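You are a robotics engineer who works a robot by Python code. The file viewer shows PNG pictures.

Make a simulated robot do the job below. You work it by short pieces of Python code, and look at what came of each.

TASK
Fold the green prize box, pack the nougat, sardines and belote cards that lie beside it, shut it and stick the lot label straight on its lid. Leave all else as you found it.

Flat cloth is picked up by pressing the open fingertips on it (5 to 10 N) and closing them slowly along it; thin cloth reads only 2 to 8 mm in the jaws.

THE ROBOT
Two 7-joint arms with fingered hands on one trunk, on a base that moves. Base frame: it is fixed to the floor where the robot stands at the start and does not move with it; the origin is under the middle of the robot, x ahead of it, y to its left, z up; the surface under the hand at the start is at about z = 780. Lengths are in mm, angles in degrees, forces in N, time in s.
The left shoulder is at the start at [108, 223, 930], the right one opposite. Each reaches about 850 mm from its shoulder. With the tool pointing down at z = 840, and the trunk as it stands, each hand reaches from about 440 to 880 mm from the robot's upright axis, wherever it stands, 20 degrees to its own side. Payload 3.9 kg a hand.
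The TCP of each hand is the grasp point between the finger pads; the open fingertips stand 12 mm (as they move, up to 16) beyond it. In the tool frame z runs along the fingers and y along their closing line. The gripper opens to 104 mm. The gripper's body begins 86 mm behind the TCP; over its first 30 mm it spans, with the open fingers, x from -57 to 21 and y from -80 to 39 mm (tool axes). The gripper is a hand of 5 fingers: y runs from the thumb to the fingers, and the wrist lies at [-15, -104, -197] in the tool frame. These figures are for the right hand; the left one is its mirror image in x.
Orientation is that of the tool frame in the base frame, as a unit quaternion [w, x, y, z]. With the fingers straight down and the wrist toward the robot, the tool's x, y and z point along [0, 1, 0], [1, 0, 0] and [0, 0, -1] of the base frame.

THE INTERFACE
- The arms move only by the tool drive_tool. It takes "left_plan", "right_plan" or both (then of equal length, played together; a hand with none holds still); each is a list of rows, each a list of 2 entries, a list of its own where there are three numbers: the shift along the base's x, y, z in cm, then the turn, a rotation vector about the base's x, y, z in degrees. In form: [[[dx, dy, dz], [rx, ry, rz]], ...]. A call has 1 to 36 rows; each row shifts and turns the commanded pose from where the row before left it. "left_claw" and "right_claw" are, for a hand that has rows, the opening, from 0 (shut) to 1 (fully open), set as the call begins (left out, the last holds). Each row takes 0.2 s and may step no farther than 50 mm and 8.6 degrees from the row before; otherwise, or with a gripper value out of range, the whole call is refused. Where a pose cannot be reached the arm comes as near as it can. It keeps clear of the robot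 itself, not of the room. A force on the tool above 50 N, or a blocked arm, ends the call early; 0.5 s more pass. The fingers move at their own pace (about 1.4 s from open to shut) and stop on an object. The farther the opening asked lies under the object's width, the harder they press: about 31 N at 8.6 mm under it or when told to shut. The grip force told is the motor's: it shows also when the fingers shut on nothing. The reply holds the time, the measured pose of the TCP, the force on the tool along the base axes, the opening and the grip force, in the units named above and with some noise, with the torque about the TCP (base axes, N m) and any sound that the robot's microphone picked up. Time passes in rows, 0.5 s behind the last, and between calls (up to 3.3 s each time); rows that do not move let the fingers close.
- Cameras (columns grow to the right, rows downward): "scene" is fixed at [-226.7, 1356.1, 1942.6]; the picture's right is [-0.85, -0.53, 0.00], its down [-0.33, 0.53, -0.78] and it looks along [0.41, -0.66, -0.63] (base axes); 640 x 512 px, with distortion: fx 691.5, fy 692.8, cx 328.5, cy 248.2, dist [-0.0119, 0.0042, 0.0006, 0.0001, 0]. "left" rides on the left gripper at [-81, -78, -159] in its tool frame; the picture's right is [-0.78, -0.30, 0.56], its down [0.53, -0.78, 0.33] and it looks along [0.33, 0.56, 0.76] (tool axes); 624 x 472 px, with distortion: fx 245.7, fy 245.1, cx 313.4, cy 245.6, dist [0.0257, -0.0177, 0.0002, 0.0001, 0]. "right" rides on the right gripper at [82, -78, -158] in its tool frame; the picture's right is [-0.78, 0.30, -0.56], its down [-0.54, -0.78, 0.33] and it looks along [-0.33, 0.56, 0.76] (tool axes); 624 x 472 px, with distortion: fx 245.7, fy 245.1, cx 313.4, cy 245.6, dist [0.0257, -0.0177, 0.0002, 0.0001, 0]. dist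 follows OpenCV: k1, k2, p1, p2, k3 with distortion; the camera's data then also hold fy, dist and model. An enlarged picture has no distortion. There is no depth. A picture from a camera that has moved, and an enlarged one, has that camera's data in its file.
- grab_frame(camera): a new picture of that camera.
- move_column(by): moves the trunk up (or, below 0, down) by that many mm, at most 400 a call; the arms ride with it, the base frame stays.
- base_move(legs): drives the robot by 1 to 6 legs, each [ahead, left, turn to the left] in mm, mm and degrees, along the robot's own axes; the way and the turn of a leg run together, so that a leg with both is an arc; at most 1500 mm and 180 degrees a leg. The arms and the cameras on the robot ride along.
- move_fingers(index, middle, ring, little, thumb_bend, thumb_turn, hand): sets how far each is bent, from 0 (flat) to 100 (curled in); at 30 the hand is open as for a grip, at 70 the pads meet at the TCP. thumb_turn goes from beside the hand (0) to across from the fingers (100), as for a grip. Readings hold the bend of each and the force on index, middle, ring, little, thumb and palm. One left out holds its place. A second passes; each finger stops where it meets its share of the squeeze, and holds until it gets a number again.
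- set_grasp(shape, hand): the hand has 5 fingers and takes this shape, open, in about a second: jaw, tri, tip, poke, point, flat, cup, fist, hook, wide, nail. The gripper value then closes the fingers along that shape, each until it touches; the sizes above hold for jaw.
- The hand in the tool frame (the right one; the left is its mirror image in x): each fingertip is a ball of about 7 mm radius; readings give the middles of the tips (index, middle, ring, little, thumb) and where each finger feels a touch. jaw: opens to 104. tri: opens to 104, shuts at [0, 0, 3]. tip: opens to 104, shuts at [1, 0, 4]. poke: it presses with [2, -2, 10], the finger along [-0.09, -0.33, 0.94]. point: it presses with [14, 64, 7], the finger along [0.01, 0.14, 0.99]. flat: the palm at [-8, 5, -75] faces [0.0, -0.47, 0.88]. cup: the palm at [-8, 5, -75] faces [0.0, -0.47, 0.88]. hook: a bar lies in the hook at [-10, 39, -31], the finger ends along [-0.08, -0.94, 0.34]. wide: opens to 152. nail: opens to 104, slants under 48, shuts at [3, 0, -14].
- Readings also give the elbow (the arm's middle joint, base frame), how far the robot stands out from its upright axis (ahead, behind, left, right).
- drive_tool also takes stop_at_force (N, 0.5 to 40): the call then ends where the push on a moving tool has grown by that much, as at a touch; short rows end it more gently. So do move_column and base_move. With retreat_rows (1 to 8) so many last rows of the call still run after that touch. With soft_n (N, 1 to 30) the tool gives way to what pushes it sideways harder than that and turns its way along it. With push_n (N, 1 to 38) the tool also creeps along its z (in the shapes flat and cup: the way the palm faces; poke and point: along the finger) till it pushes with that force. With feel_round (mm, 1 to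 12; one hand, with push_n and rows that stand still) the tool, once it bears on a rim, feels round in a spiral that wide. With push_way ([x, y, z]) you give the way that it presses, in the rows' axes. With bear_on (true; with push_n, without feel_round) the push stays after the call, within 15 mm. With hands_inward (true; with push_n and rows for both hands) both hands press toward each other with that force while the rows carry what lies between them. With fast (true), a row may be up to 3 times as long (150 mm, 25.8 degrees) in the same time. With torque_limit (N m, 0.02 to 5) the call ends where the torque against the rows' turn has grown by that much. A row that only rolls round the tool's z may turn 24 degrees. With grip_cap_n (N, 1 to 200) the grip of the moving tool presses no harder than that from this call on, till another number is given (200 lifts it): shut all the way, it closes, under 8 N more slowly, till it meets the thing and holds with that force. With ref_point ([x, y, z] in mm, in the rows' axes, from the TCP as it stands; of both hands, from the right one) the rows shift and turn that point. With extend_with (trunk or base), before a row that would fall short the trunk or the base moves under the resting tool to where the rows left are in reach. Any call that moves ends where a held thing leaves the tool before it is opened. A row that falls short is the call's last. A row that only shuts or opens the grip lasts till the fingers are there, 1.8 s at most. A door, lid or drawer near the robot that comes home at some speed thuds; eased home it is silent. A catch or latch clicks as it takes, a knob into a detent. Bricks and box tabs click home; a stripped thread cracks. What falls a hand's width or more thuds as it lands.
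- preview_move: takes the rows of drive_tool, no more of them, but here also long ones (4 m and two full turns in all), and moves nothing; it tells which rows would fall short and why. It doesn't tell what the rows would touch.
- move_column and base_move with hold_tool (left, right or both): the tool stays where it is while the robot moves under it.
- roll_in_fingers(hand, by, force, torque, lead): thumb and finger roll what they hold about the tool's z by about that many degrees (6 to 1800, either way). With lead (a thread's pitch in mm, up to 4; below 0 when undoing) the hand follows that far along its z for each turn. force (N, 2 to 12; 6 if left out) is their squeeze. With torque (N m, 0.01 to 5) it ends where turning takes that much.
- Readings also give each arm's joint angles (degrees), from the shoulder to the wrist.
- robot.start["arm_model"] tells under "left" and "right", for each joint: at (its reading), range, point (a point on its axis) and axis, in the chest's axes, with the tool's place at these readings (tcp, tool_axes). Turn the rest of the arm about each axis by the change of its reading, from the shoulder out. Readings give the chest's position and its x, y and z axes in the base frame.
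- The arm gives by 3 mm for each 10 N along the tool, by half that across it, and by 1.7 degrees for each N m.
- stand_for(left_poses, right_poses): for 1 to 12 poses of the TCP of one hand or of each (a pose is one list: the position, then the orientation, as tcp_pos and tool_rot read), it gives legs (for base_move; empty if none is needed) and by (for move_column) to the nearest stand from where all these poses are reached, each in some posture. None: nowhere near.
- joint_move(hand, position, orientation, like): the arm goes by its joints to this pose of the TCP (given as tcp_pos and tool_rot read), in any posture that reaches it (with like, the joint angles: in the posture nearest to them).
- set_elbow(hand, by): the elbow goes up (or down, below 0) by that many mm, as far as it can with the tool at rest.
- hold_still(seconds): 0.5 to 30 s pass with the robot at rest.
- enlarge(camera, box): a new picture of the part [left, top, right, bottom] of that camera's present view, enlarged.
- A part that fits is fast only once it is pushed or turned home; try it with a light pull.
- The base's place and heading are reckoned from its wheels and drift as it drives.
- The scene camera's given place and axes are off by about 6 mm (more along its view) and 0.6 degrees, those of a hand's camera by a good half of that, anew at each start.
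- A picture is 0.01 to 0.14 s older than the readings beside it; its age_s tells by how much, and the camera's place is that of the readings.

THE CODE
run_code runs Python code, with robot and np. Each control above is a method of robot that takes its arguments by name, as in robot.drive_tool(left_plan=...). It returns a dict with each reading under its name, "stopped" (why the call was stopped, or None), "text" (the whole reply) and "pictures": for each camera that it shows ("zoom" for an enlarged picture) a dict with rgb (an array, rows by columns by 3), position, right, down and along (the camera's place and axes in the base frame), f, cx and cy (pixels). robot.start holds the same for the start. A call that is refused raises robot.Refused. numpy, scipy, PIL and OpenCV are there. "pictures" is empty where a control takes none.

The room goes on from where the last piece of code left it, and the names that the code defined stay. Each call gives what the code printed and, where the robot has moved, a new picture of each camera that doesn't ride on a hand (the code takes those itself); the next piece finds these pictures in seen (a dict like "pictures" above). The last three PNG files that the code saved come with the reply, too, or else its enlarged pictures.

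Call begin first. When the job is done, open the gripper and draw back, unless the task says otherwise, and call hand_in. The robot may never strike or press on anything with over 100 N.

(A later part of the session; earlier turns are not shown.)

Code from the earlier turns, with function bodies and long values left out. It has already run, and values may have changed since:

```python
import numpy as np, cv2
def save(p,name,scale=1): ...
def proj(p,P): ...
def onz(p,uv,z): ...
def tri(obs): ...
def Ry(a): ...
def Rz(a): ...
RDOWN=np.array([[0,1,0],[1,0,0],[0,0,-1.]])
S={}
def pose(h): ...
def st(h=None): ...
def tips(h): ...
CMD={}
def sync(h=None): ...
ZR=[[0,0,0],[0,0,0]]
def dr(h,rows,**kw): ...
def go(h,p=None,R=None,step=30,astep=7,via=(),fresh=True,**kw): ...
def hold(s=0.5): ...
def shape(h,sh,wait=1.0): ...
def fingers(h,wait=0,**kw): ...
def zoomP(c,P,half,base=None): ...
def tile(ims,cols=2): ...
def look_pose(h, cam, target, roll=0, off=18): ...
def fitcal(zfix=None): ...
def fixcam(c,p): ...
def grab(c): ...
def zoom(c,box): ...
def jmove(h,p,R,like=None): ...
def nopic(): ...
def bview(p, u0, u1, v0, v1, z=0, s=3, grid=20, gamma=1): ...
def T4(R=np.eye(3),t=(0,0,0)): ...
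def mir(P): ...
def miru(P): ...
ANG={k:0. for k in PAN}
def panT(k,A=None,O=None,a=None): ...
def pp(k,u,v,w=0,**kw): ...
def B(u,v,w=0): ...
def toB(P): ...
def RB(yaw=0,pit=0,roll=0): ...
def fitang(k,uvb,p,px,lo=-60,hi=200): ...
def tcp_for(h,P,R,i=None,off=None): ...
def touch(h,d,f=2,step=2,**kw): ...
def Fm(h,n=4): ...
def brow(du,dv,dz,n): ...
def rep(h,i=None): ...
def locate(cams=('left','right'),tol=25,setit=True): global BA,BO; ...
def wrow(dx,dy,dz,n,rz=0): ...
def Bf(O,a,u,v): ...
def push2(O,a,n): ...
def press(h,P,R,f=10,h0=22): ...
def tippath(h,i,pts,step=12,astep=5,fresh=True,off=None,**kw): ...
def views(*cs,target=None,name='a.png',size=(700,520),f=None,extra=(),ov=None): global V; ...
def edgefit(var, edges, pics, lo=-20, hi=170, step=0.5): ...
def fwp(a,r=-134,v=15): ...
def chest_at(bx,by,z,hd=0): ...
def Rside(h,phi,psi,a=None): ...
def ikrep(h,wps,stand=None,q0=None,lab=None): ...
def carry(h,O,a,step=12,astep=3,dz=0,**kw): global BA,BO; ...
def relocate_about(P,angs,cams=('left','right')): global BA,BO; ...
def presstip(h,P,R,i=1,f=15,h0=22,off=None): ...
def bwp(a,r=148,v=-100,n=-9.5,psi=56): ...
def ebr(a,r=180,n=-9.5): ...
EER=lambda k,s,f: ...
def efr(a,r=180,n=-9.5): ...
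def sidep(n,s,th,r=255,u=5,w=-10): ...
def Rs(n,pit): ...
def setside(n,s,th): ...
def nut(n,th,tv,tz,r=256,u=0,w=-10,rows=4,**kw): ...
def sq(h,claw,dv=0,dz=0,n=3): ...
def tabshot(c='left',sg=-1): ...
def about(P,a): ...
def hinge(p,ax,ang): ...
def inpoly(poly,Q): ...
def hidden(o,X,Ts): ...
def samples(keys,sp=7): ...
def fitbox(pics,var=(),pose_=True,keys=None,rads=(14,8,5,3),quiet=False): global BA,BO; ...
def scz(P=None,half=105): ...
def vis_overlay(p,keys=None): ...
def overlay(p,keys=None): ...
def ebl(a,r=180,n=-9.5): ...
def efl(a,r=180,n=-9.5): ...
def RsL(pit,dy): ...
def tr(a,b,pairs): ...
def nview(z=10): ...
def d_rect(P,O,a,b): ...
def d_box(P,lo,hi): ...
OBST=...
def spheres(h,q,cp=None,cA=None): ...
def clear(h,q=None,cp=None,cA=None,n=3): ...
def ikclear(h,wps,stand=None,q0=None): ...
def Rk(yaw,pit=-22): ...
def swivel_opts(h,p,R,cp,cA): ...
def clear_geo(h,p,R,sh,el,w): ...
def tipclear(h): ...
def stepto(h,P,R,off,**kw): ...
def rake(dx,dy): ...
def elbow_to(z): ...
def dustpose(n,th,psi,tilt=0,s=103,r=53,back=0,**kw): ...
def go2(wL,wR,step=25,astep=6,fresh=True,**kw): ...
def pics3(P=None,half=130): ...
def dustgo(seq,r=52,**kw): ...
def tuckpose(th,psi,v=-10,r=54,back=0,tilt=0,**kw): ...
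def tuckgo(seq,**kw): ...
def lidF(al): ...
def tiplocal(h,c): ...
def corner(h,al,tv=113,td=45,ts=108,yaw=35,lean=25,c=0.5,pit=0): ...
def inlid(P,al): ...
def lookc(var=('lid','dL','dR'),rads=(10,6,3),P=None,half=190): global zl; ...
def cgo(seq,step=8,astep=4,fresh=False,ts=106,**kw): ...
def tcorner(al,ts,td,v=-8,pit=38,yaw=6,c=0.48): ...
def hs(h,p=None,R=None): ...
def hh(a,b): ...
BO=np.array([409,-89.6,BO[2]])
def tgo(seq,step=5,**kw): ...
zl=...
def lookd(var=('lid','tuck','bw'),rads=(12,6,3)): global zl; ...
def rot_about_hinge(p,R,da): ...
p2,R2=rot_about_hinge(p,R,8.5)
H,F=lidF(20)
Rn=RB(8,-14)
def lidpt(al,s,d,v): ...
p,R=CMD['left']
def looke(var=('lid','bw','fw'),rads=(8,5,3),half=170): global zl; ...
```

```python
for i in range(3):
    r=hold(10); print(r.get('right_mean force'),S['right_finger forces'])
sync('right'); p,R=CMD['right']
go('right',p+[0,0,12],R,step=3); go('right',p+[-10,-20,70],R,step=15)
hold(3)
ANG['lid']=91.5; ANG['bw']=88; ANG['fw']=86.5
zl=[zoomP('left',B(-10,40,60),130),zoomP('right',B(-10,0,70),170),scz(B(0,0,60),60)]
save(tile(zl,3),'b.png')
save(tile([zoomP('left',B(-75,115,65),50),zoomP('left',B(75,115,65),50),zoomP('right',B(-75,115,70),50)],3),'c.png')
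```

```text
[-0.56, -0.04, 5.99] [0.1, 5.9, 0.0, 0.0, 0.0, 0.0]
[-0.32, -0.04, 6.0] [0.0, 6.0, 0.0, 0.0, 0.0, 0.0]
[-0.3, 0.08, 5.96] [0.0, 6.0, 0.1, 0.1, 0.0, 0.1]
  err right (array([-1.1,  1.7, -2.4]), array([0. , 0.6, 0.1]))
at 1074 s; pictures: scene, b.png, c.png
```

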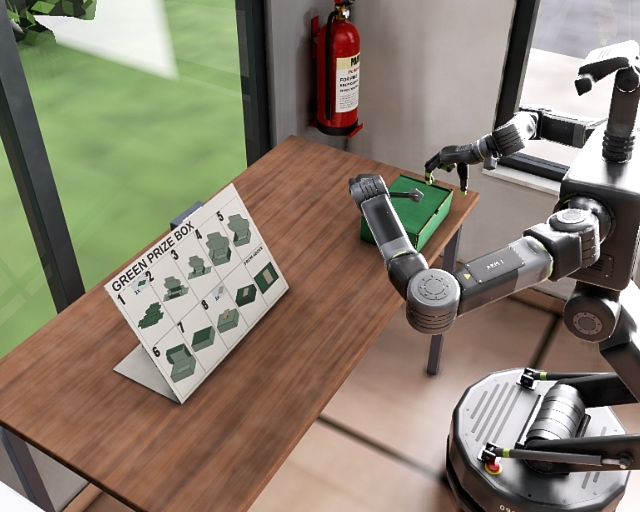

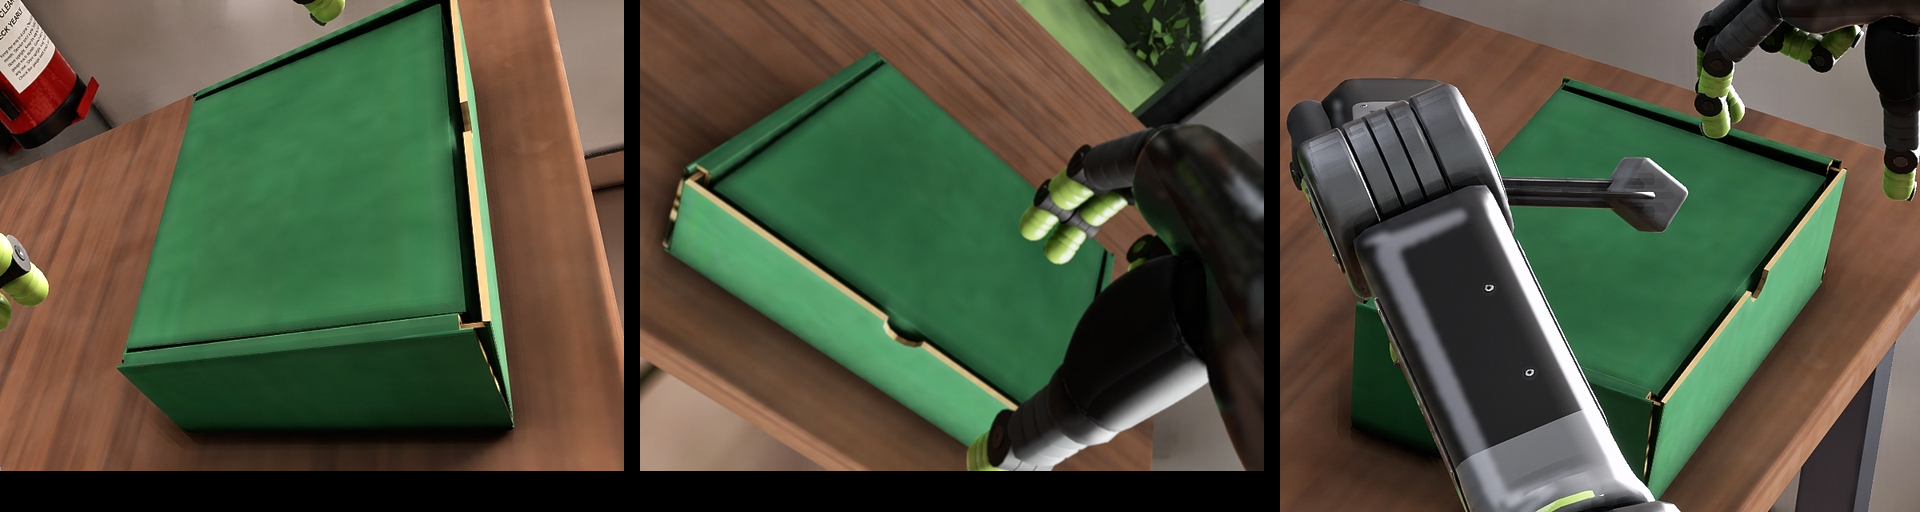

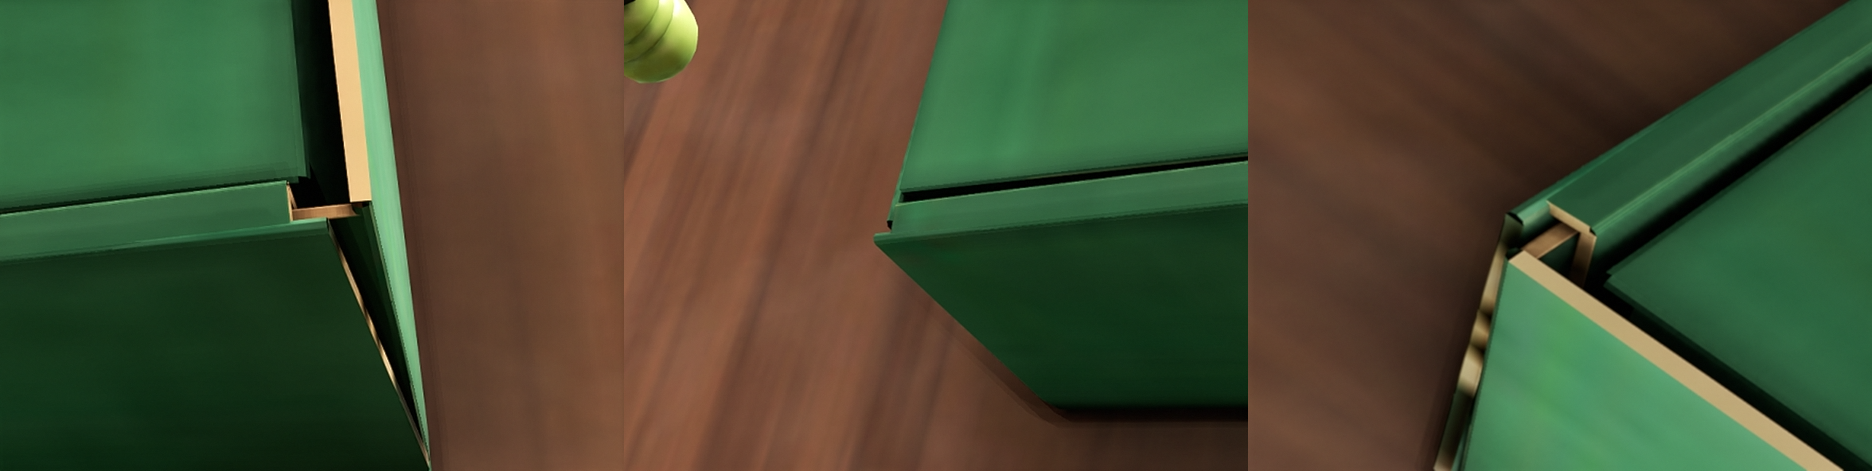

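```python
BO=np.array([405.8,-90.0,BO[2]]); BA=1.8
Rn=RB(4,-14)
tippath('right',1,[(B(-13,-38,100),Rn)],step=15)
print(toB(tips('right'))[[0,1,4]].round(1).tolist())
touch('right',(0,0,-24),f=8,step=2,quiet=True); dr('right',[ZR]*2,grip_cap_n=6)
print(toB(tips('right'))[[0,1,4]].round(1).tolist(),S['right_wrist_force'],S['right_finger forces'])
for b in (33,38):
    fingers('right',thumb_bend=b); print(b,toB(tips('right'))[[1,4]].round(1).tolist(),S['right_wrist_force'],S['right_finger forces'],S['right_bend'])
save(tile([zoomP('left',B(-10,40,60),130),zoomP('left',B(-75,115,65),50)],2),'c.png')
```

```text
[[-12.2, -21.0, 98.9], [-12.5, -37.6, 99.6], [-102.9, -38.9, 79.2]]
[[-11.2, -23.4, 83.2], [-13.4, -40.1, 82.8], [-99.7, -41.6, 62.6]] [1.1, -1.1, 3.1] [0.1, 2.9, 0.0, 0.1, 0.0, 0.1]
33 [[-13.4, -40.1, 82.8], [-94.1, -40.7, 64.0]] [0.0, -0.4, 1.8] [0.0, 3.0, 0.0, 0.0, 0.0, 0.1] [52.0, 54.0, 95.0, 96.0, 34.0, 100.0]
38 [[-13.4, -40.1, 82.8], [-94.1, -40.7, 64.0]] [-0.6, -0.4, 2.9] [0.0, 3.1, 0.1, 0.0, 0.1, 0.0] [52.0, 54.0, 95.0, 96.0, 34.0, 100.0]
at 1081 s; pictures: scene, c.png
```

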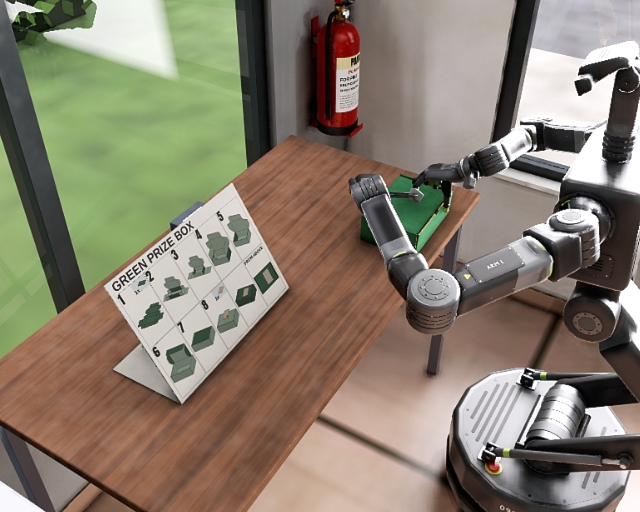

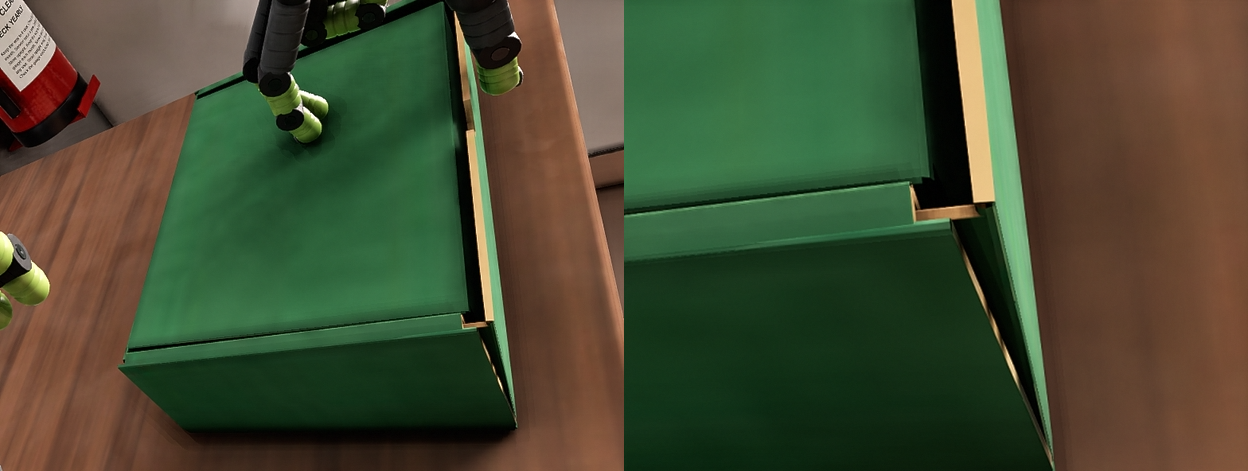

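```python
sync('right'); dr('right',[[[0,0,-0.2],[0,0,0]]]*3+[ZR]*2,grip_cap_n=200)
print(toB(tips('right'))[[1,4]].round(1).tolist(),S['right_wrist_force'],S['right_finger forces'])
for b in (37,40):
    fingers('right',thumb_bend=b); print(b,toB(tips('right'))[[1,4]].round(1).tolist(),S['right_wrist_force'],S['right_finger forces'],S['right_bend'])
save(tile([zoomP('left',B(-10,40,60),130),zoomP('left',B(-75,115,65),50)],2),'c.png')
```

```text
[[-13.0, -39.8, 81.9], [-89.8, -37.7, 62.3]] [-2.6, -1.7, 10.7] [0.0, 9.8, 0.0, 0.0, 2.4, 0.1]
37 [[-13.3, -40.5, 83.5], [-91.0, -38.2, 62.0]] [-0.6, -0.9, 10.2] [0.1, 10.4, 0.1, 0.0, 0.4, 0.1] [52.0, 54.0, 95.0, 96.0, 36.0, 99.0]
40 [[-12.3, -40.1, 83.2], [-87.0, -39.2, 62.6]] [0.1, 0.0, 9.9] [0.0, 10.4, 0.1, 0.1, 0.0, 0.0] [51.0, 53.0, 95.0, 96.0, 38.0, 100.0]
at 1085 s; pictures: scene, c.png
```

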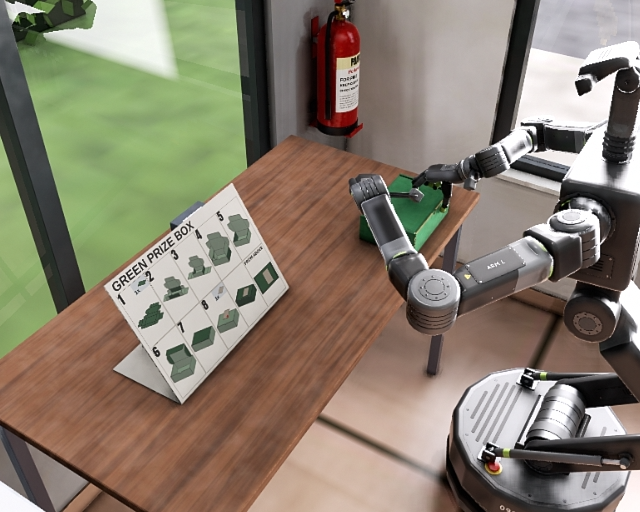

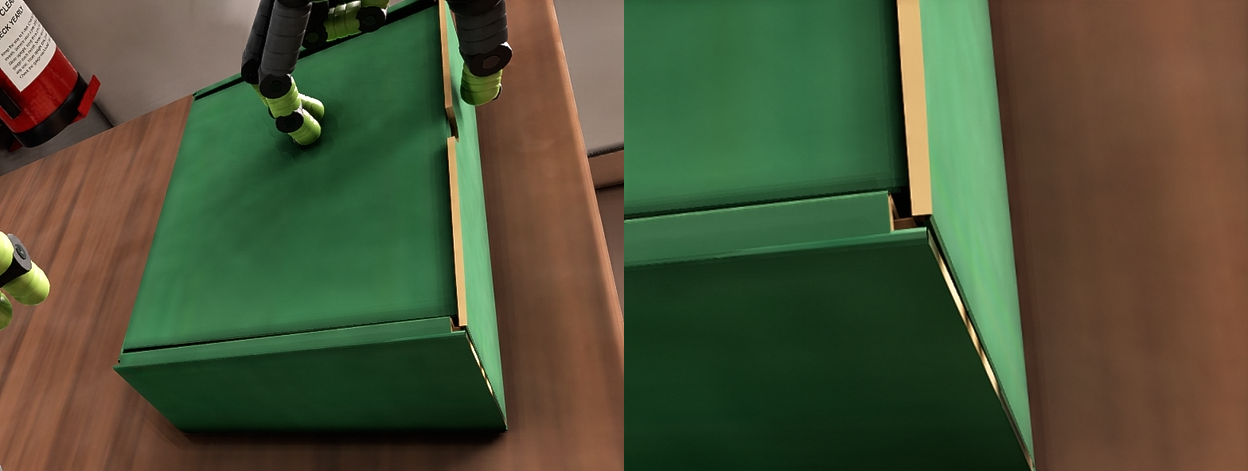

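```python
hold(5); fingers('right',thumb_bend=25)
sync('right'); p,R=CMD['right']
go('right',p+[0,0,14],R,step=3); go('right',p+[0,-20,80],R,step=15); hold(2)
save(tile([zoomP('left',B(-10,40,60),130),zoomP('left',B(-75,115,65),50),zoomP('right',B(-10,0,70),170)],3),'c.png')
LC=np.array([820,261,860.])
pl=grab('left'); pr=grab('right')
print(proj(pl,LC),proj(pr,LC))
zr1=zoomP('right',LC,52)
save(tile([pl,pr,zr1],3),'b.png')
```

```text
err right (array([ 0.5,  0.8, -7.5]), array([0. , 1.1, 0.2]))
[162.46078577 392.98208104] [180.41931411  22.15965867]
at 1096 s; pictures: scene, c.png, b.png
```

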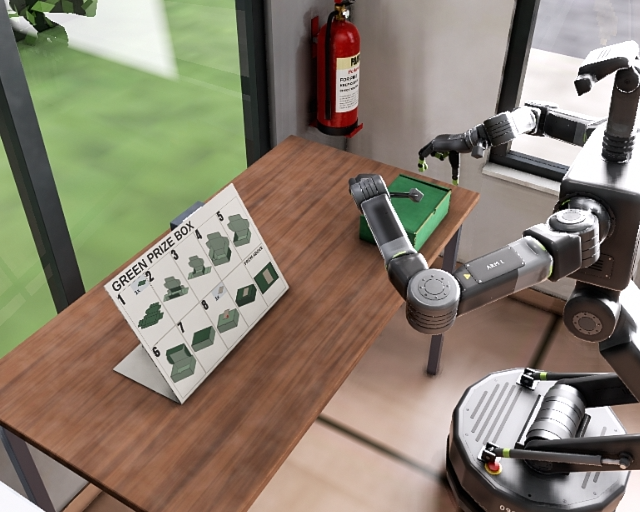

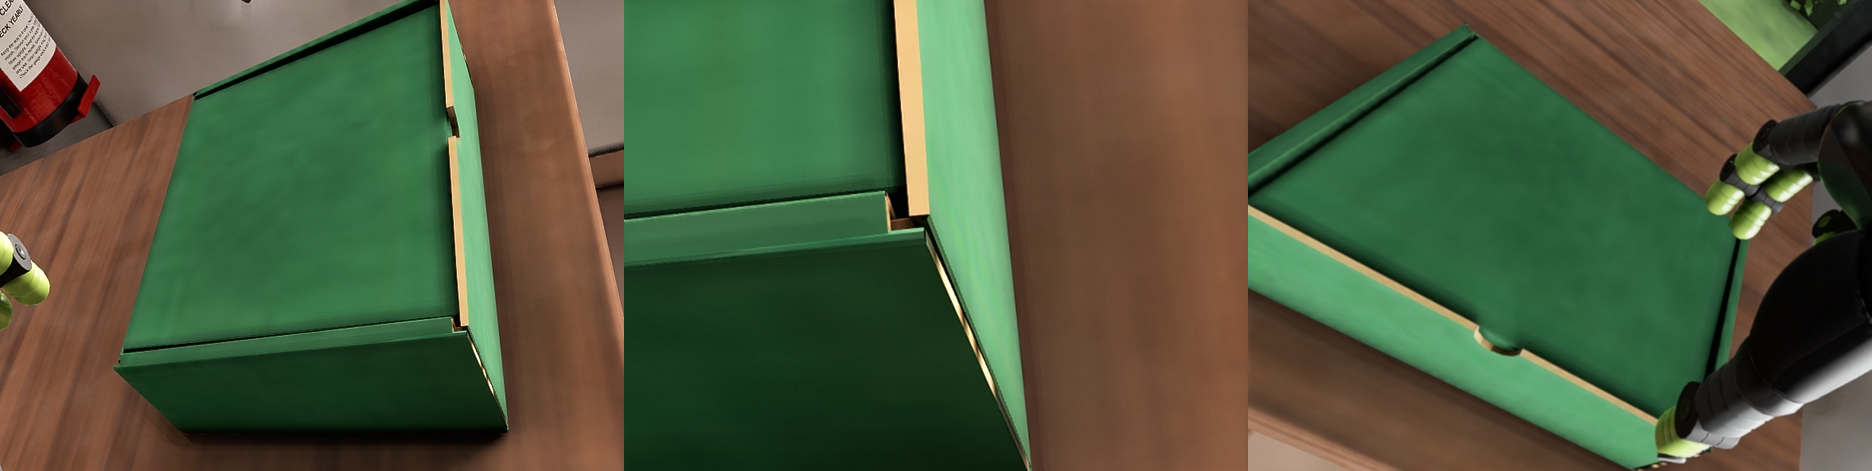

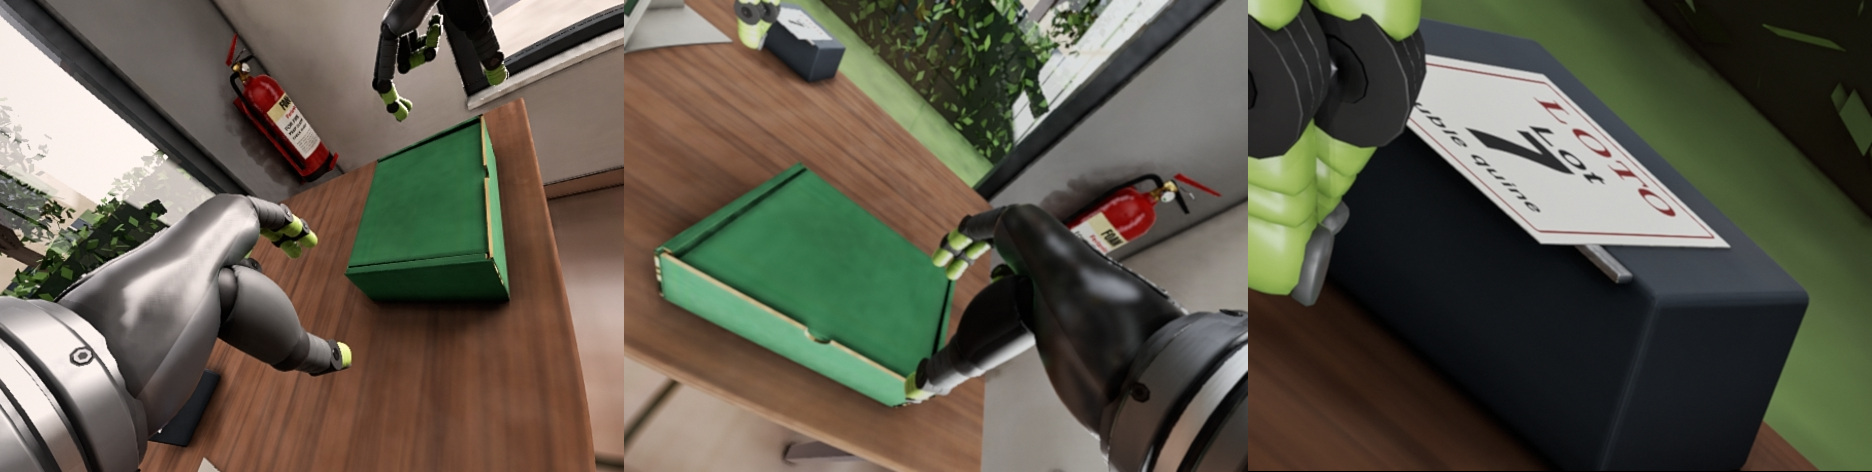

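```python
BO=np.array([408,-90.5,BO[2]]); ANG.update(fw=90,bw=89,lid=92,tuck=89)
cands=[('left',(400,150,1060),0),('left',(400,150,1060),-25),('left',(400,150,1060),25),('left',(430,100,1040),-25),('right',(400,-120,1020),0),('right',(400,-120,1020),25),('right',(450,-100,1020),10)]
for h,c,ro in cands:
    p,R=look_pose(h,c,LC,ro,off=15); print(h,c,ro,p.round()); ikclear(h,[(p,R)])
```

```text
left (400, 150, 1060) 0 [544. 249. 975.]
  0 [53, 47, -38, 105, 10, -60, 58] err 0 0 elb [108, 401, 956] [(133, 'board', 'palm'), (143, 'strut', 'palm'), (175, 'table', 'elbow')]
left (400, 150, 1060) -25 [537. 238. 953.]
  0 [41, 39, -27, 107, -2, -63, 78] err 0 0 elb [94, 365, 898] [(129, 'board', 'palm'), (139, 'strut', 'palm'), (141, 'table', 'fore')]
left (400, 150, 1060) 25 [555. 250. 998.]
  0 [70, 51, -53, 100, 22, -58, 37] err 0 0 elb [128, 414, 1015] [(135, 'board', 'palm'), (168, 'strut', 'palm'), (209, 'table', 'elbow')]
left (430, 100, 1040) -25 [556. 206. 937.]
  0 [49, 34, -41, 102, -14, -71, 92] err 0 0 elb [128, 343, 907] [(120, 'board', 'palm'), (126, 'table', 'elbow'), (155, 'strut', 'palm')]
right (400, -120, 1020) 0 [570. -47. 962.]
  0 [62, 21, -46, 77, 77, -26, -20] err 0 0 elb [198, -384, 939] [(111, 'table', 'elbow'), (376, 'board', 'palm'), (389, 'disp', 'palm')]
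right (400, -120, 1020) 25 [559. -45. 938.]
  0 [72, 30, -73, 80, 32, -6, 67] err 0 0 elb [203, -426, 986] [(140, 'table', 'wrist'), (388, 'board', 'palm'), (388, 'disp', 'palm')]
right (450, -100, 1020) 10 [613. -22. 948.]
  0 [63, 9, -35, 59, 83, -32, -31] err 0 0 elb [216, -316, 939] [(102, 'table', 'elbow'), (341, 'disp', 'palm'), (348, 'board', 'palm')]
at 1096 s; pictures: none, as the robot has not moved
```

```python
wl=look_pose('left',(400,150,1060),LC,0,off=15); wr=look_pose('right',(400,-120,1020),LC,0,off=15)
shape('right','tri',0)
go('left',*wl); go('right',*wr,via=[(pose('right')[0]+[30,0,30],None)])
hold(0.6); st()
zl1=zoomP('left',LC,60); zr1=zoomP('right',LC,52)
save(zl1,'a.png',2); save(zr1,'b.png',2)
```

```text
err right (array([-2.4,  1.8,  0.8]), array([ 0.1, -0.1,  0.1]))
left p [544.2, 248.1, 973.0] F [-0.1, -0.3, -0.2] T [0.03, 0.0, -0.03] ff [0.1, 0.0, 0.1, 0.0, 0.0, 0.1] bend [40.0, 40.0, 95.0, 97.0, 39.0, 99.0] j [67, 56, -59, 106, 12, -58, 73] elb [109, 428, 1012]
right p [568.1, -45.3, 962.8] F [0.7, -0.2, 0.4] T [-0.03, 0.03, 0.0] ff [0.0, 0.0, 0.1, 0.1, 0.0, 0.1] bend [31.0, 30.0, 95.0, 96.0, 30.0, 97.0] j [86, 31, -90, 79, 61, 0, 27] elb [222, -429, 1051]
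at 1104 s; pictures: scene, a.png, b.png
```

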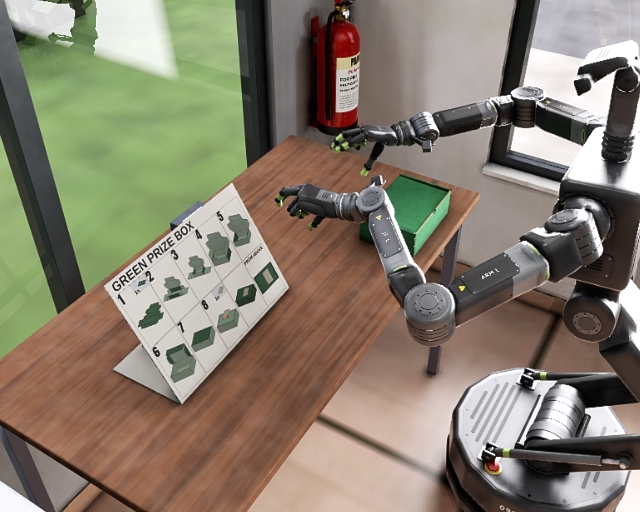

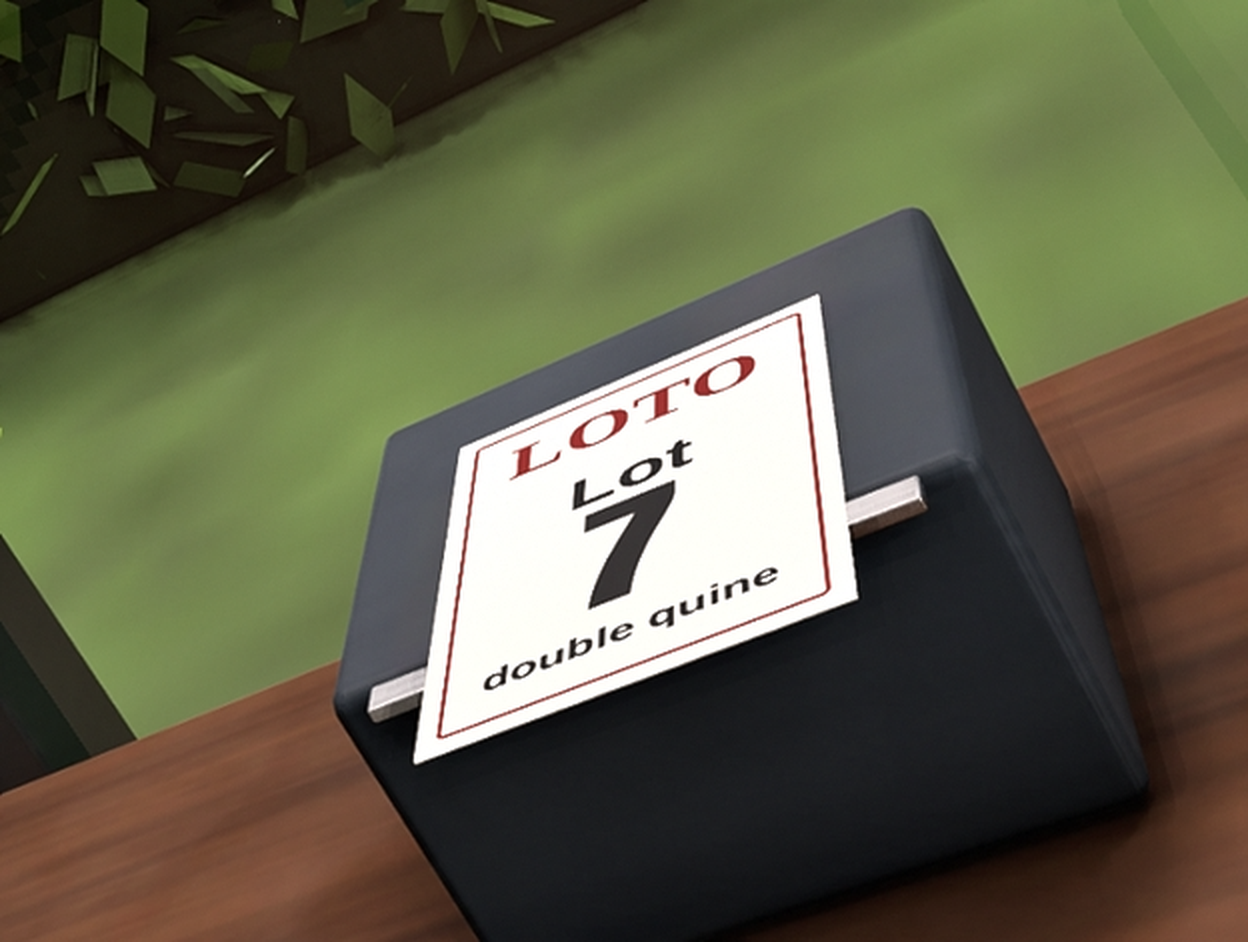

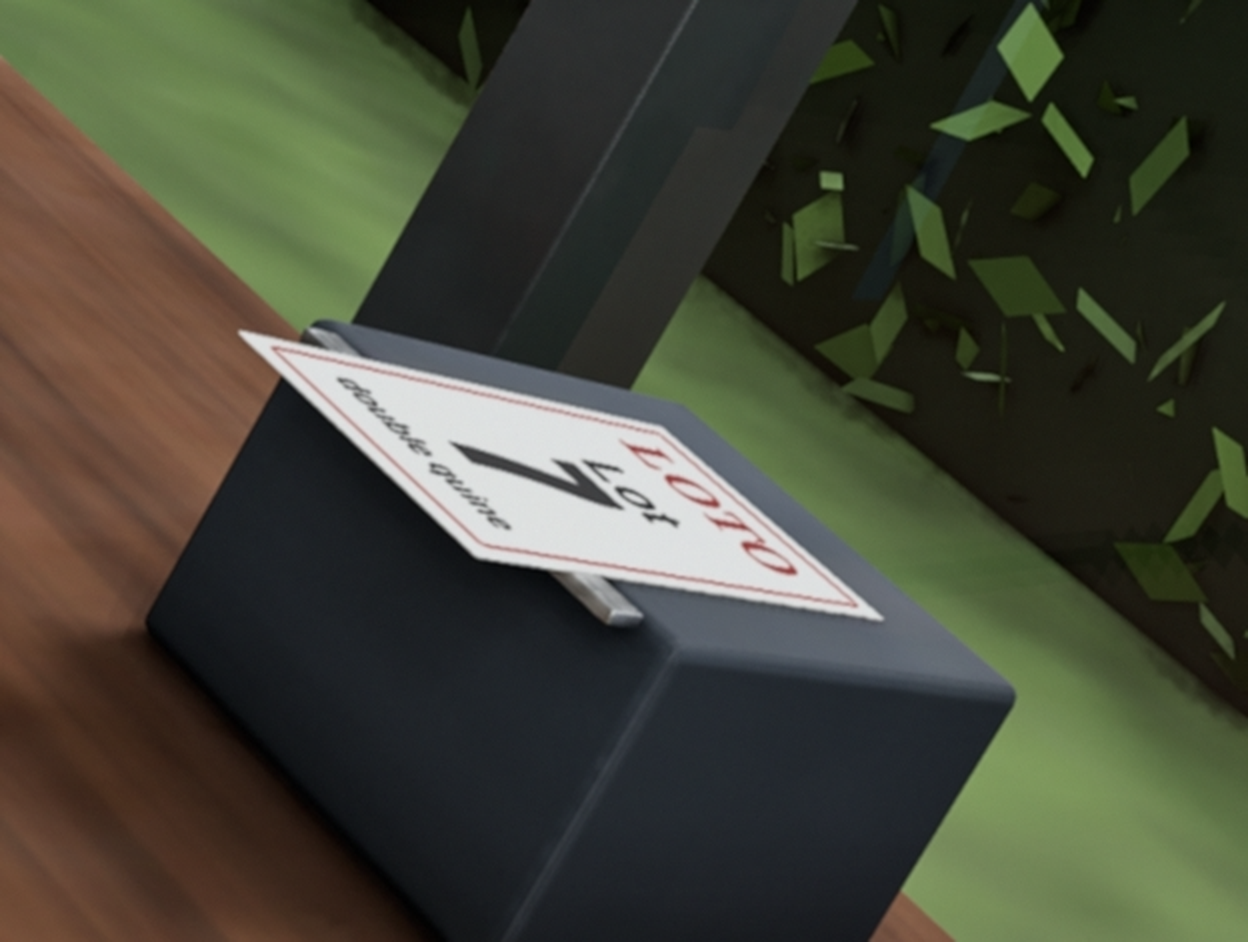

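```python
def px(a): return (np.array(a,float)-0.5)/2
obs={'NL':((413.5,764),(238,331)),'NR':((858,597),(477,559)),'FR':((819.5,294),(884,619)),'FL':((461,446),(663,425)),
     'barR':((918,478),(640,616)),'barL':((370,690),(311,328)),'dFR':((968,462),(676,648)),'dBR':((917,209),(1015,693))}
LP={}
for k,(a,b) in obs.items():
    X,e=tri([(zl1,px(a)),(zr1,px(b))]); LP[k]=X; print(k,X.round(1),np.round(e,1))
print('width',np.linalg.norm(LP['NL']-LP['NR']),np.linalg.norm(LP['FL']-LP['FR']),'len',np.linalg.norm(LP['NL']-LP['FL']),np.linalg.norm(LP['NR']-LP['FR']))
for z in (848,852,856,860):
    print(z,[onz(zl1,px(obs[k][0]),z)[:2].round(1).tolist() for k in('NL','NR','FR','FL')],[onz(zr1,px(obs[k][1]),z)[:2].round(1).tolist() for k in('NL','NR','FR','FL')])
print('bottom',onz(zl1,px((1146,790)),779.6).round(1),onz(zr1,px((148,625)),779.6).round(1))
```

```text
NL [755.4 300.1 856.9] [1. 1.]
NR [757.3 224.2 856.4] [1. 1.]
FR [869.3 226.  857.3] [0.8 0.8]
FL [868.1 301.5 857.9] [1. 1.]
barR [787.9 213.  855.9] [0.8 0.8]
barL [779.9 310.4 858.1] [2.4 2.4]
dFR [791.3 205.5 854.1] [0.2 0.2]
dBR [895.2 206.5 854.9] [0.6 0.6]
width 75.98952607592251 75.47985279146731 len 112.7203797030339 112.01671570074846
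848 [[773.0, 307.2], [774.1, 227.4], [893.1, 229.6], [893.7, 309.5]] [[772.7, 320.8], [773.4, 239.9], [893.9, 244.1], [894.0, 324.8]]
852 [[765.9, 304.2], [767.0, 225.9], [883.8, 228.2], [884.4, 306.5]] [[763.9, 310.7], [764.6, 231.7], [882.3, 235.7], [882.4, 314.6]]
856 [[758.9, 301.3], [760.0, 224.5], [874.4, 226.7], [875.0, 303.4]] [[755.1, 300.5], [755.8, 223.4], [870.7, 227.4], [870.8, 304.3]]
860 [[751.9, 298.3], [752.9, 223.0], [865.1, 225.2], [865.7, 300.4]] [[746.4, 290.4], [747.1, 215.1], [859.1, 219.0], [859.2, 294.1]]
bottom [798.2 205.5 779.6] [793.4 326.2 779.6]
at 1104 s; pictures: none, as the robot has not moved
```

```python
TP={}
for fb,tb in [(60,40),(66,45),(72,48),(76,50),(80,50),(84,45),(88,40),(60,55),(55,60),(50,65),(45,70)]:
    fingers('right',index=fb,middle=fb,thumb_bend=tb); hold(0.5)
    t=np.array(S['right_fingertips']); print(fb,tb,S['right_bend'],t[[0,1,4]].round(1).tolist(),S['right_finger forces'])
print(t.round(1))
```

```text
60 40 [51.0, 60.0, 95.0, 96.0, 42.0, 98.0] [[6.9, 29.7, 7.2], [-11.1, 18.8, 3.9], [2.2, -47.2, 2.5]] [0.1, 0.1, 0.0, 0.1, 0.0, 0.0]
66 45 [65.0, 66.0, 95.0, 96.0, 50.0, 98.0] [[6.0, 13.3, 2.9], [-11.0, 12.8, 4.4], [3.6, -40.7, 2.6]] [0.0, 0.1, 0.0, 0.1, 0.0, 0.0]
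72 48 [72.0, 72.0, 95.0, 96.0, 55.0, 98.0] [[5.5, 3.4, 1.0], [-11.3, 2.6, -0.3], [3.0, -36.7, 3.3]] [0.0, 0.0, 0.0, 0.1, 0.1, 0.0]
76 50 [76.0, 76.0, 95.0, 96.0, 55.0, 98.0] [[4.8, -6.4, -5.6], [-9.9, -4.9, -8.2], [4.2, -35.1, 2.8]] [0.1, 0.1, 0.0, 0.0, 0.0, 0.0]
80 50 [80.0, 80.0, 95.0, 96.0, 55.0, 98.0] [[5.1, -12.3, -13.4], [-9.9, -9.4, -15.9], [4.2, -35.1, 2.8]] [0.0, 0.1, 0.0, 0.1, 0.0, 0.0]
84 45 [84.0, 84.0, 95.0, 96.0, 40.0, 100.0] [[5.2, -16.6, -23.7], [-8.9, -13.0, -24.9], [2.9, -41.4, 3.8]] [0.1, 0.0, 0.0, 0.0, 0.1, 0.0]
88 40 [88.0, 88.0, 95.0, 96.0, 36.0, 100.0] [[4.0, -15.6, -32.7], [-8.9, -14.5, -35.5], [2.1, -46.4, 2.9]] [0.1, 0.1, 0.0, 0.0, 0.0, 0.1]
60 55 [70.0, 60.0, 95.0, 96.0, 56.0, 98.0] [[6.2, 12.9, 0.4], [-11.5, 20.2, 3.6], [5.1, -27.7, 2.8]] [0.0, 0.1, 0.0, 0.0, 0.0, 0.0]
55 60 [55.0, 55.0, 95.0, 96.0, 60.0, 98.0] [[6.1, 27.2, 4.1], [-11.2, 25.4, 3.6], [5.6, -22.3, 2.9]] [0.0, 0.1, 0.1, 0.0, 0.0, 0.0]
50 65 [51.0, 50.0, 95.0, 96.0, 65.0, 98.0] [[5.4, 31.6, 4.3], [-11.6, 32.8, 4.4], [5.9, -15.2, 3.1]] [0.0, 0.1, 0.1, 0.0, 0.0, 0.1]
45 70 [45.0, 45.0, 95.0, 96.0, 71.0, 99.0] [[6.2, 38.7, 3.3], [-10.8, 39.4, 4.3], [6.4, -9.0, 2.7]] [0.1, 0.0, 0.0, 0.1, 0.1, 0.0]
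[[  6.2  38.7   3.3]
 [-10.8  39.4   4.3]
 [-25.1  -6.7 -55.4]
 [-36.3  -8.1 -62. ]
 [  6.4  -9.    2.7]]
at 1120 s; pictures: scene
```

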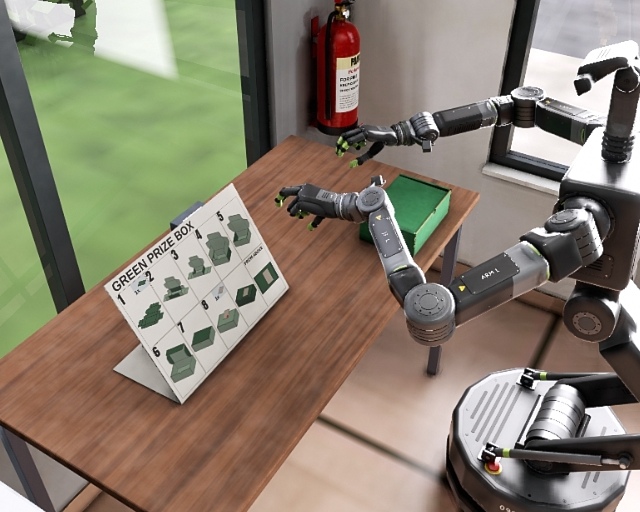

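```python
shape('right','tri',0)
LYAW=0.9; LN=np.array([757.3,262.3,856.7])      # middle of the near edge
def labpose(yaw=32,pit=27,deep=13,side=-4,back=0,up=1.0):
    R=Rz(LYAW+yaw)@Ry(-(90-pit))@RDOWN
    P=LN+Rz(LYAW)@np.array([deep,side,up])
    return P-R@np.array([0,0,3.5])-back*(Rz(LYAW+yaw)@np.array([1.,0,0])),R
for stand in [(0,150,1100),(0,220,1100),(0,150,1030),(-20,200,1030),(0,100,1030)]:
    for yaw in (30,38):
        print(stand,yaw); ikclear('right',[labpose(yaw,back=90),labpose(yaw)],stand)
print(S['chest position'],S.get('base_pos'),[k for k in S if 'base' in k])
```

```text
(0, 150, 1100) 30
  0 [66, 15, -84, 68, 108, 32, -45] err 0 0 elb [319, -142, 933] [(17, 'table', 'wrist'), (100, 'board', 'cam'), (134, 'disp', 'palm')]
  1 [74, -9, -100, 21, 90, 32, -3] err 0 0 elb [338, -4, 972] [(17, 'table', 'wrist'), (36, 'board', 'cam'), (57, 'disp', 'palm')]
(0, 150, 1100) 38
  0 [58, 15, -65, 62, 60, 17, -9] err 0 0 elb [299, -138, 903] [(17, 'table', 'wrist'), (120, 'board', 'palm'), (126, 'disp', 'palm')]
  1 [73, -13, -83, 8, 45, 34, 28] err 3 1 elb [332, 19, 973] [(21, 'table', 'wrist'), (54, 'disp', 'palm'), (62, 'board', 'cam')]
(0, 220, 1100) 30
  0 [63, 25, -80, 73, 101, 29, -38] err 0 0 elb [300, -124, 933] [(17, 'table', 'wrist'), (100, 'board', 'cam'), (134, 'disp', 'palm')]
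  1 [73, 6, -92, 39, 87, 31, -8] err 0 0 elb [343, -18, 965] [(17, 'table', 'wrist'), (36, 'board', 'cam'), (57, 'disp', 'palm')]
(0, 220, 1100) 38
  0 [61, 25, -73, 66, 62, 21, -1] err 0 0 elb [295, -125, 925] [(17, 'table', 'wrist'), (120, 'board', 'palm'), (126, 'disp', 'palm')]
  1 [72, 4, -86, 29, 53, 32, 22] err 0 0 elb [342, -4, 963] [(17, 'table', 'wrist'), (50, 'disp', 'palm'), (63, 'board', 'cam')]
(0, 150, 1030) 30
  0 [46, 1, -31, 84, 7, -12, 11] err 0 0 elb [263, -70, 760] [(-55, 'table', 'elbow'), (100, 'board', 'cam'), (134, 'disp', 'palm')]
  1 [61, -8, -32, 54, 8, 0, 12] err 0 0 elb [322, -19, 823] [(-22, 'table', 'elbow'), (36, 'board', 'cam'), (56, 'disp', 'palm')]
(0, 150, 1030) 38
  0 [55, 13, -43, 79, 29, -4, 8] err 0 0 elb [297, -132, 796] [(-50, 'table', 'elbow'), (120, 'board', 'palm'), (126, 'disp', 'palm')]
  1 [71, 1, -54, 49, 30, 9, 15] err 0 0 elb [353, -65, 862] [(15, 'table', 'elbow'), (50, 'disp', 'palm'), (63, 'board', 'cam')]
(-20, 200, 1030) 30
  0 [88, 27, -99, 82, 127, 38, -46] err 0 0 elb [338, -152, 945] [(17, 'table', 'wrist'), (100, 'board', 'cam'), (134, 'disp', 'palm')]
  1 [89, 9, -100, 52, 114, 30, -26] err 0 0 elb [364, -58, 946] [(17, 'table', 'wrist'), (36, 'board', 'cam'), (57, 'disp', 'palm')]
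(-20, 200, 1030) 38
  0 [75, 28, -77, 76, 95, 18, -28] err 0 0 elb [316, -159, 893] [(17, 'table', 'wrist'), (120, 'board', 'palm'), (126, 'disp', 'palm')]
  1 [86, 10, -93, 46, 79, 24, 3] err 0 0 elb [360, -58, 933] [(17, 'table', 'wrist'), (50, 'disp', 'palm'), (63, 'board', 'cam')]
(0, 100, 1030) 30
  0 [46, -8, -29, 78, 3, -11, 8] err 0 0 elb [261, -69, 764] [(-53, 'table', 'elbow'), (100, 'board', 'cam'), (134, 'disp', 'palm')]
  1 [63, -17, -26, 44, 3, 4, 8] err 0 0 elb [321, -20, 842] [(-3, 'table', 'elbow'), (36, 'board', 'cam'), (57, 'disp', 'palm')]
(0, 100, 1030) 38
  0 [54, 4, -41, 75, 23, -6, 7] err 0 0 elb [299, -133, 791] [(-54, 'table', 'elbow'), (120, 'board', 'palm'), (126, 'disp', 'palm')]
  1 [72, -8, -51, 39, 24, 11, 15] err 0 0 elb [352, -64, 872] [(17, 'table', 'wrist'), (50, 'disp', 'palm'), (63, 'board', 'cam')]
[-104.2, -54.4, 1104.7] None []
at 1121 s; pictures: scene
```

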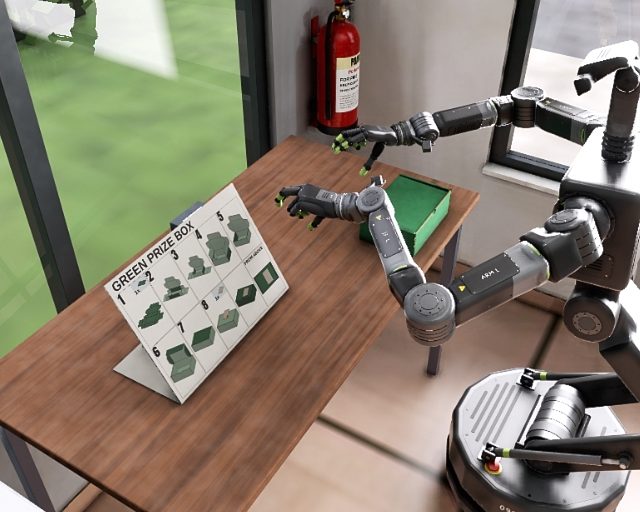

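```python
OBST['box']=lambda P:d_box(P,(BO[0]-86,BO[1]-126,780),(BO[0]+86,BO[1]+126,861))
def up_(w,dz): return w[0]+[0,0,dz],w[1]
for stand in [(15,280,1100),(15,350,1100),(15,320,1060),(15,400,1080)]:
    for yaw,pit in ((28,28),(32,30)):
        print(stand,yaw,pit); ikclear('right',[up_(labpose(yaw,pit,back=40),90),labpose(yaw,pit,back=40),labpose(yaw,pit)],stand,q0=[70,25,-75,70,80,20,-10])
print(S.keys())
```

```text
(15, 280, 1100) 28 28
  0 [79, 31, -88, 79, 123, 28, -47] err 0 0 elb [335, -94, 1007] [(61, 'box', 'fore'), (71, 'board', 'palm'), (111, 'table', 'wrist')]
  1 [73, 26, -94, 68, 105, 34, -28] err 0 0 elb [334, -70, 972] [(-4, 'box', 'fore'), (21, 'table', 'wrist'), (54, 'board', 'cam')]
  2 [75, 18, -96, 54, 99, 33, -18] err 0 0 elb [351, -26, 976] [(11, 'box', 'fore'), (21, 'table', 'wrist'), (29, 'board', 'cam')]
(15, 280, 1100) 32 30
  0 [79, 32, -87, 77, 116, 21, -38] err 0 0 elb [334, -98, 1011] [(66, 'box', 'fore'), (76, 'board', 'palm'), (119, 'table', 'wrist')]
  1 [74, 27, -95, 66, 97, 30, -18] err 0 0 elb [335, -74, 981] [(-3, 'box', 'fore'), (29, 'table', 'wrist'), (69, 'board', 'cam')]
  2 [77, 18, -98, 53, 91, 30, -7] err 0 0 elb [354, -28, 985] [(15, 'box', 'fore'), (29, 'table', 'wrist'), (42, 'board', 'cam')]
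(15, 350, 1100) 28 28
  0 [74, 39, -80, 80, 109, 20, -35] err 0 0 elb [305, -63, 995] [(59, 'box', 'fore'), (71, 'board', 'palm'), (111, 'table', 'wrist')]
  1 [70, 34, -89, 69, 91, 30, -16] err 0 0 elb [310, -40, 969] [(0, 'box', 'fore'), (21, 'table', 'wrist'), (54, 'board', 'cam')]
  2 [73, 26, -91, 57, 86, 31, -8] err 0 0 elb [334, 0, 974] [(17, 'box', 'fore'), (21, 'table', 'wrist'), (29, 'board', 'cam')]
(15, 350, 1100) 32 30
  0 [70, 38, -71, 77, 87, 11, -18] err 0 0 elb [301, -61, 981] [(58, 'box', 'elbow'), (76, 'board', 'palm'), (119, 'table', 'wrist')]
  1 [68, 34, -83, 67, 74, 25, -2] err 0 0 elb [307, -42, 965] [(-3, 'box', 'fore'), (29, 'table', 'wrist'), (69, 'board', 'cam')]
  2 [72, 26, -88, 54, 70, 27, 6] err 0 0 elb [333, -1, 973] [(16, 'box', 'fore'), (29, 'table', 'wrist'), (42, 'board', 'cam')]
(15, 320, 1060) 28 28
  0 [89, 39, -93, 87, 129, 28, -46] err 0 0 elb [334, -94, 1005] [(60, 'box', 'fore'), (71, 'board', 'palm'), (111, 'table', 'wrist')]
  1 [81, 35, -96, 79, 111, 33, -32] err 0 0 elb [335, -76, 963] [(-7, 'box', 'fore'), (21, 'table', 'wrist'), (54, 'board', 'cam')]
  2 [82, 28, -96, 68, 107, 31, -25] err 0 0 elb [355, -40, 962] [(3, 'box', 'fore'), (21, 'table', 'wrist'), (29, 'board', 'cam')]
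(15, 320, 1060) 32 30
  0 [90, 40, -92, 84, 121, 21, -38] err 0 0 elb [332, -97, 1008] [(65, 'box', 'fore'), (76, 'board', 'palm'), (119, 'table', 'wrist')]
  1 [82, 36, -97, 77, 102, 28, -21] err 0 0 elb [335, -80, 970] [(-7, 'box', 'fore'), (29, 'table', 'wrist'), (69, 'board', 'cam')]
  2 [84, 28, -98, 66, 98, 27, -14] err 0 0 elb [357, -42, 970] [(7, 'box', 'fore'), (29, 'table', 'wrist'), (42, 'board', 'cam')]
(15, 400, 1080) 28 28
  0 [73, 45, -74, 82, 100, 15, -27] err 0 0 elb [288, -43, 978] [(55, 'box', 'fore'), (71, 'board', 'palm'), (111, 'table', 'wrist')]
  1 [70, 41, -84, 73, 83, 27, -9] err 0 0 elb [295, -25, 957] [(0, 'box', 'fore'), (21, 'table', 'wrist'), (54, 'board', 'cam')]
  2 [74, 34, -87, 62, 79, 28, -2] err 0 0 elb [323, 10, 960] [(16, 'box', 'fore'), (21, 'table', 'wrist'), (29, 'board', 'cam')]
(15, 400, 1080) 32 30
  0 [78, 46, -79, 79, 77, 13, 0] err 0 0 elb [293, -45, 995] [(63, 'box', 'fore'), (76, 'board', 'palm'), (119, 'table', 'wrist')]
  1 [73, 42, -86, 70, 70, 25, 6] err 0 0 elb [298, -26, 966] [(0, 'box', 'fore'), (29, 'table', 'wrist'), (69, 'board', 'cam')]
  2 [76, 34, -89, 60, 67, 27, 12] err 0 0 elb [326, 10, 969] [(17, 'box', 'fore'), (29, 'table', 'wrist'), (42, 'board', 'cam')]
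dict_keys(['stopped', 'time_s', 'left_tcp_pos', 'left_tool_rot', 'left_wrist_force', 'left_wrist_torque', 'left_opening', 'left_grip_force', 'left_shape', 'left_bend', 'left_finger forces', 'left_fingertips', 'left_joint angles', 'left_elbow', 'right_tcp_pos', 'right_tool_rot', 'right_wrist_force', 'right_wrist_torque', 'right_opening', 'right_grip_force', 'right_shape', 'right_bend', 'right_finger forces', 'right_fingertips', 'right_joint angles', 'right_elbow', 'trunk travel left (down, up)', 'robot x, y, heading', 'stands out', 'chest position', 'chest axes', 'arm_model', 'left_mean force', 'right_mean force', "left joints allow a turn about the tool's z of", "right joints allow a turn about the tool's z of", 'right hand out of reach, approached as far as the arm can', 'left_touch', 'stopped in row 9 (left hand)', 'right_touch', 'stopped in row 12 (right hand)', 'left_still pressing with', 'stopped in row 10 (left hand)', 'stopped in row 15 (left hand)', 'stopped in row 13 (left hand)', 'stopped in row 8 (left hand)', 'stopped in row 12 (left hand)', 'stopped in row 4 (left hand)', 'stopped in row 5 (left hand)', 'stopped in row 6 (left hand)', 'stopped in row 7 (left hand)', 'heard', 'stopped in row 8 (right hand)', 'right_still pressing with', 'stopped in row 3 (right hand)', 'stopped in row 16 (left hand)', 'stopped in row 11 (left hand)', 'left hand out of reach, approached as far as the arm can'])
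at 1121 s; pictures: none, as the robot has not moved
```

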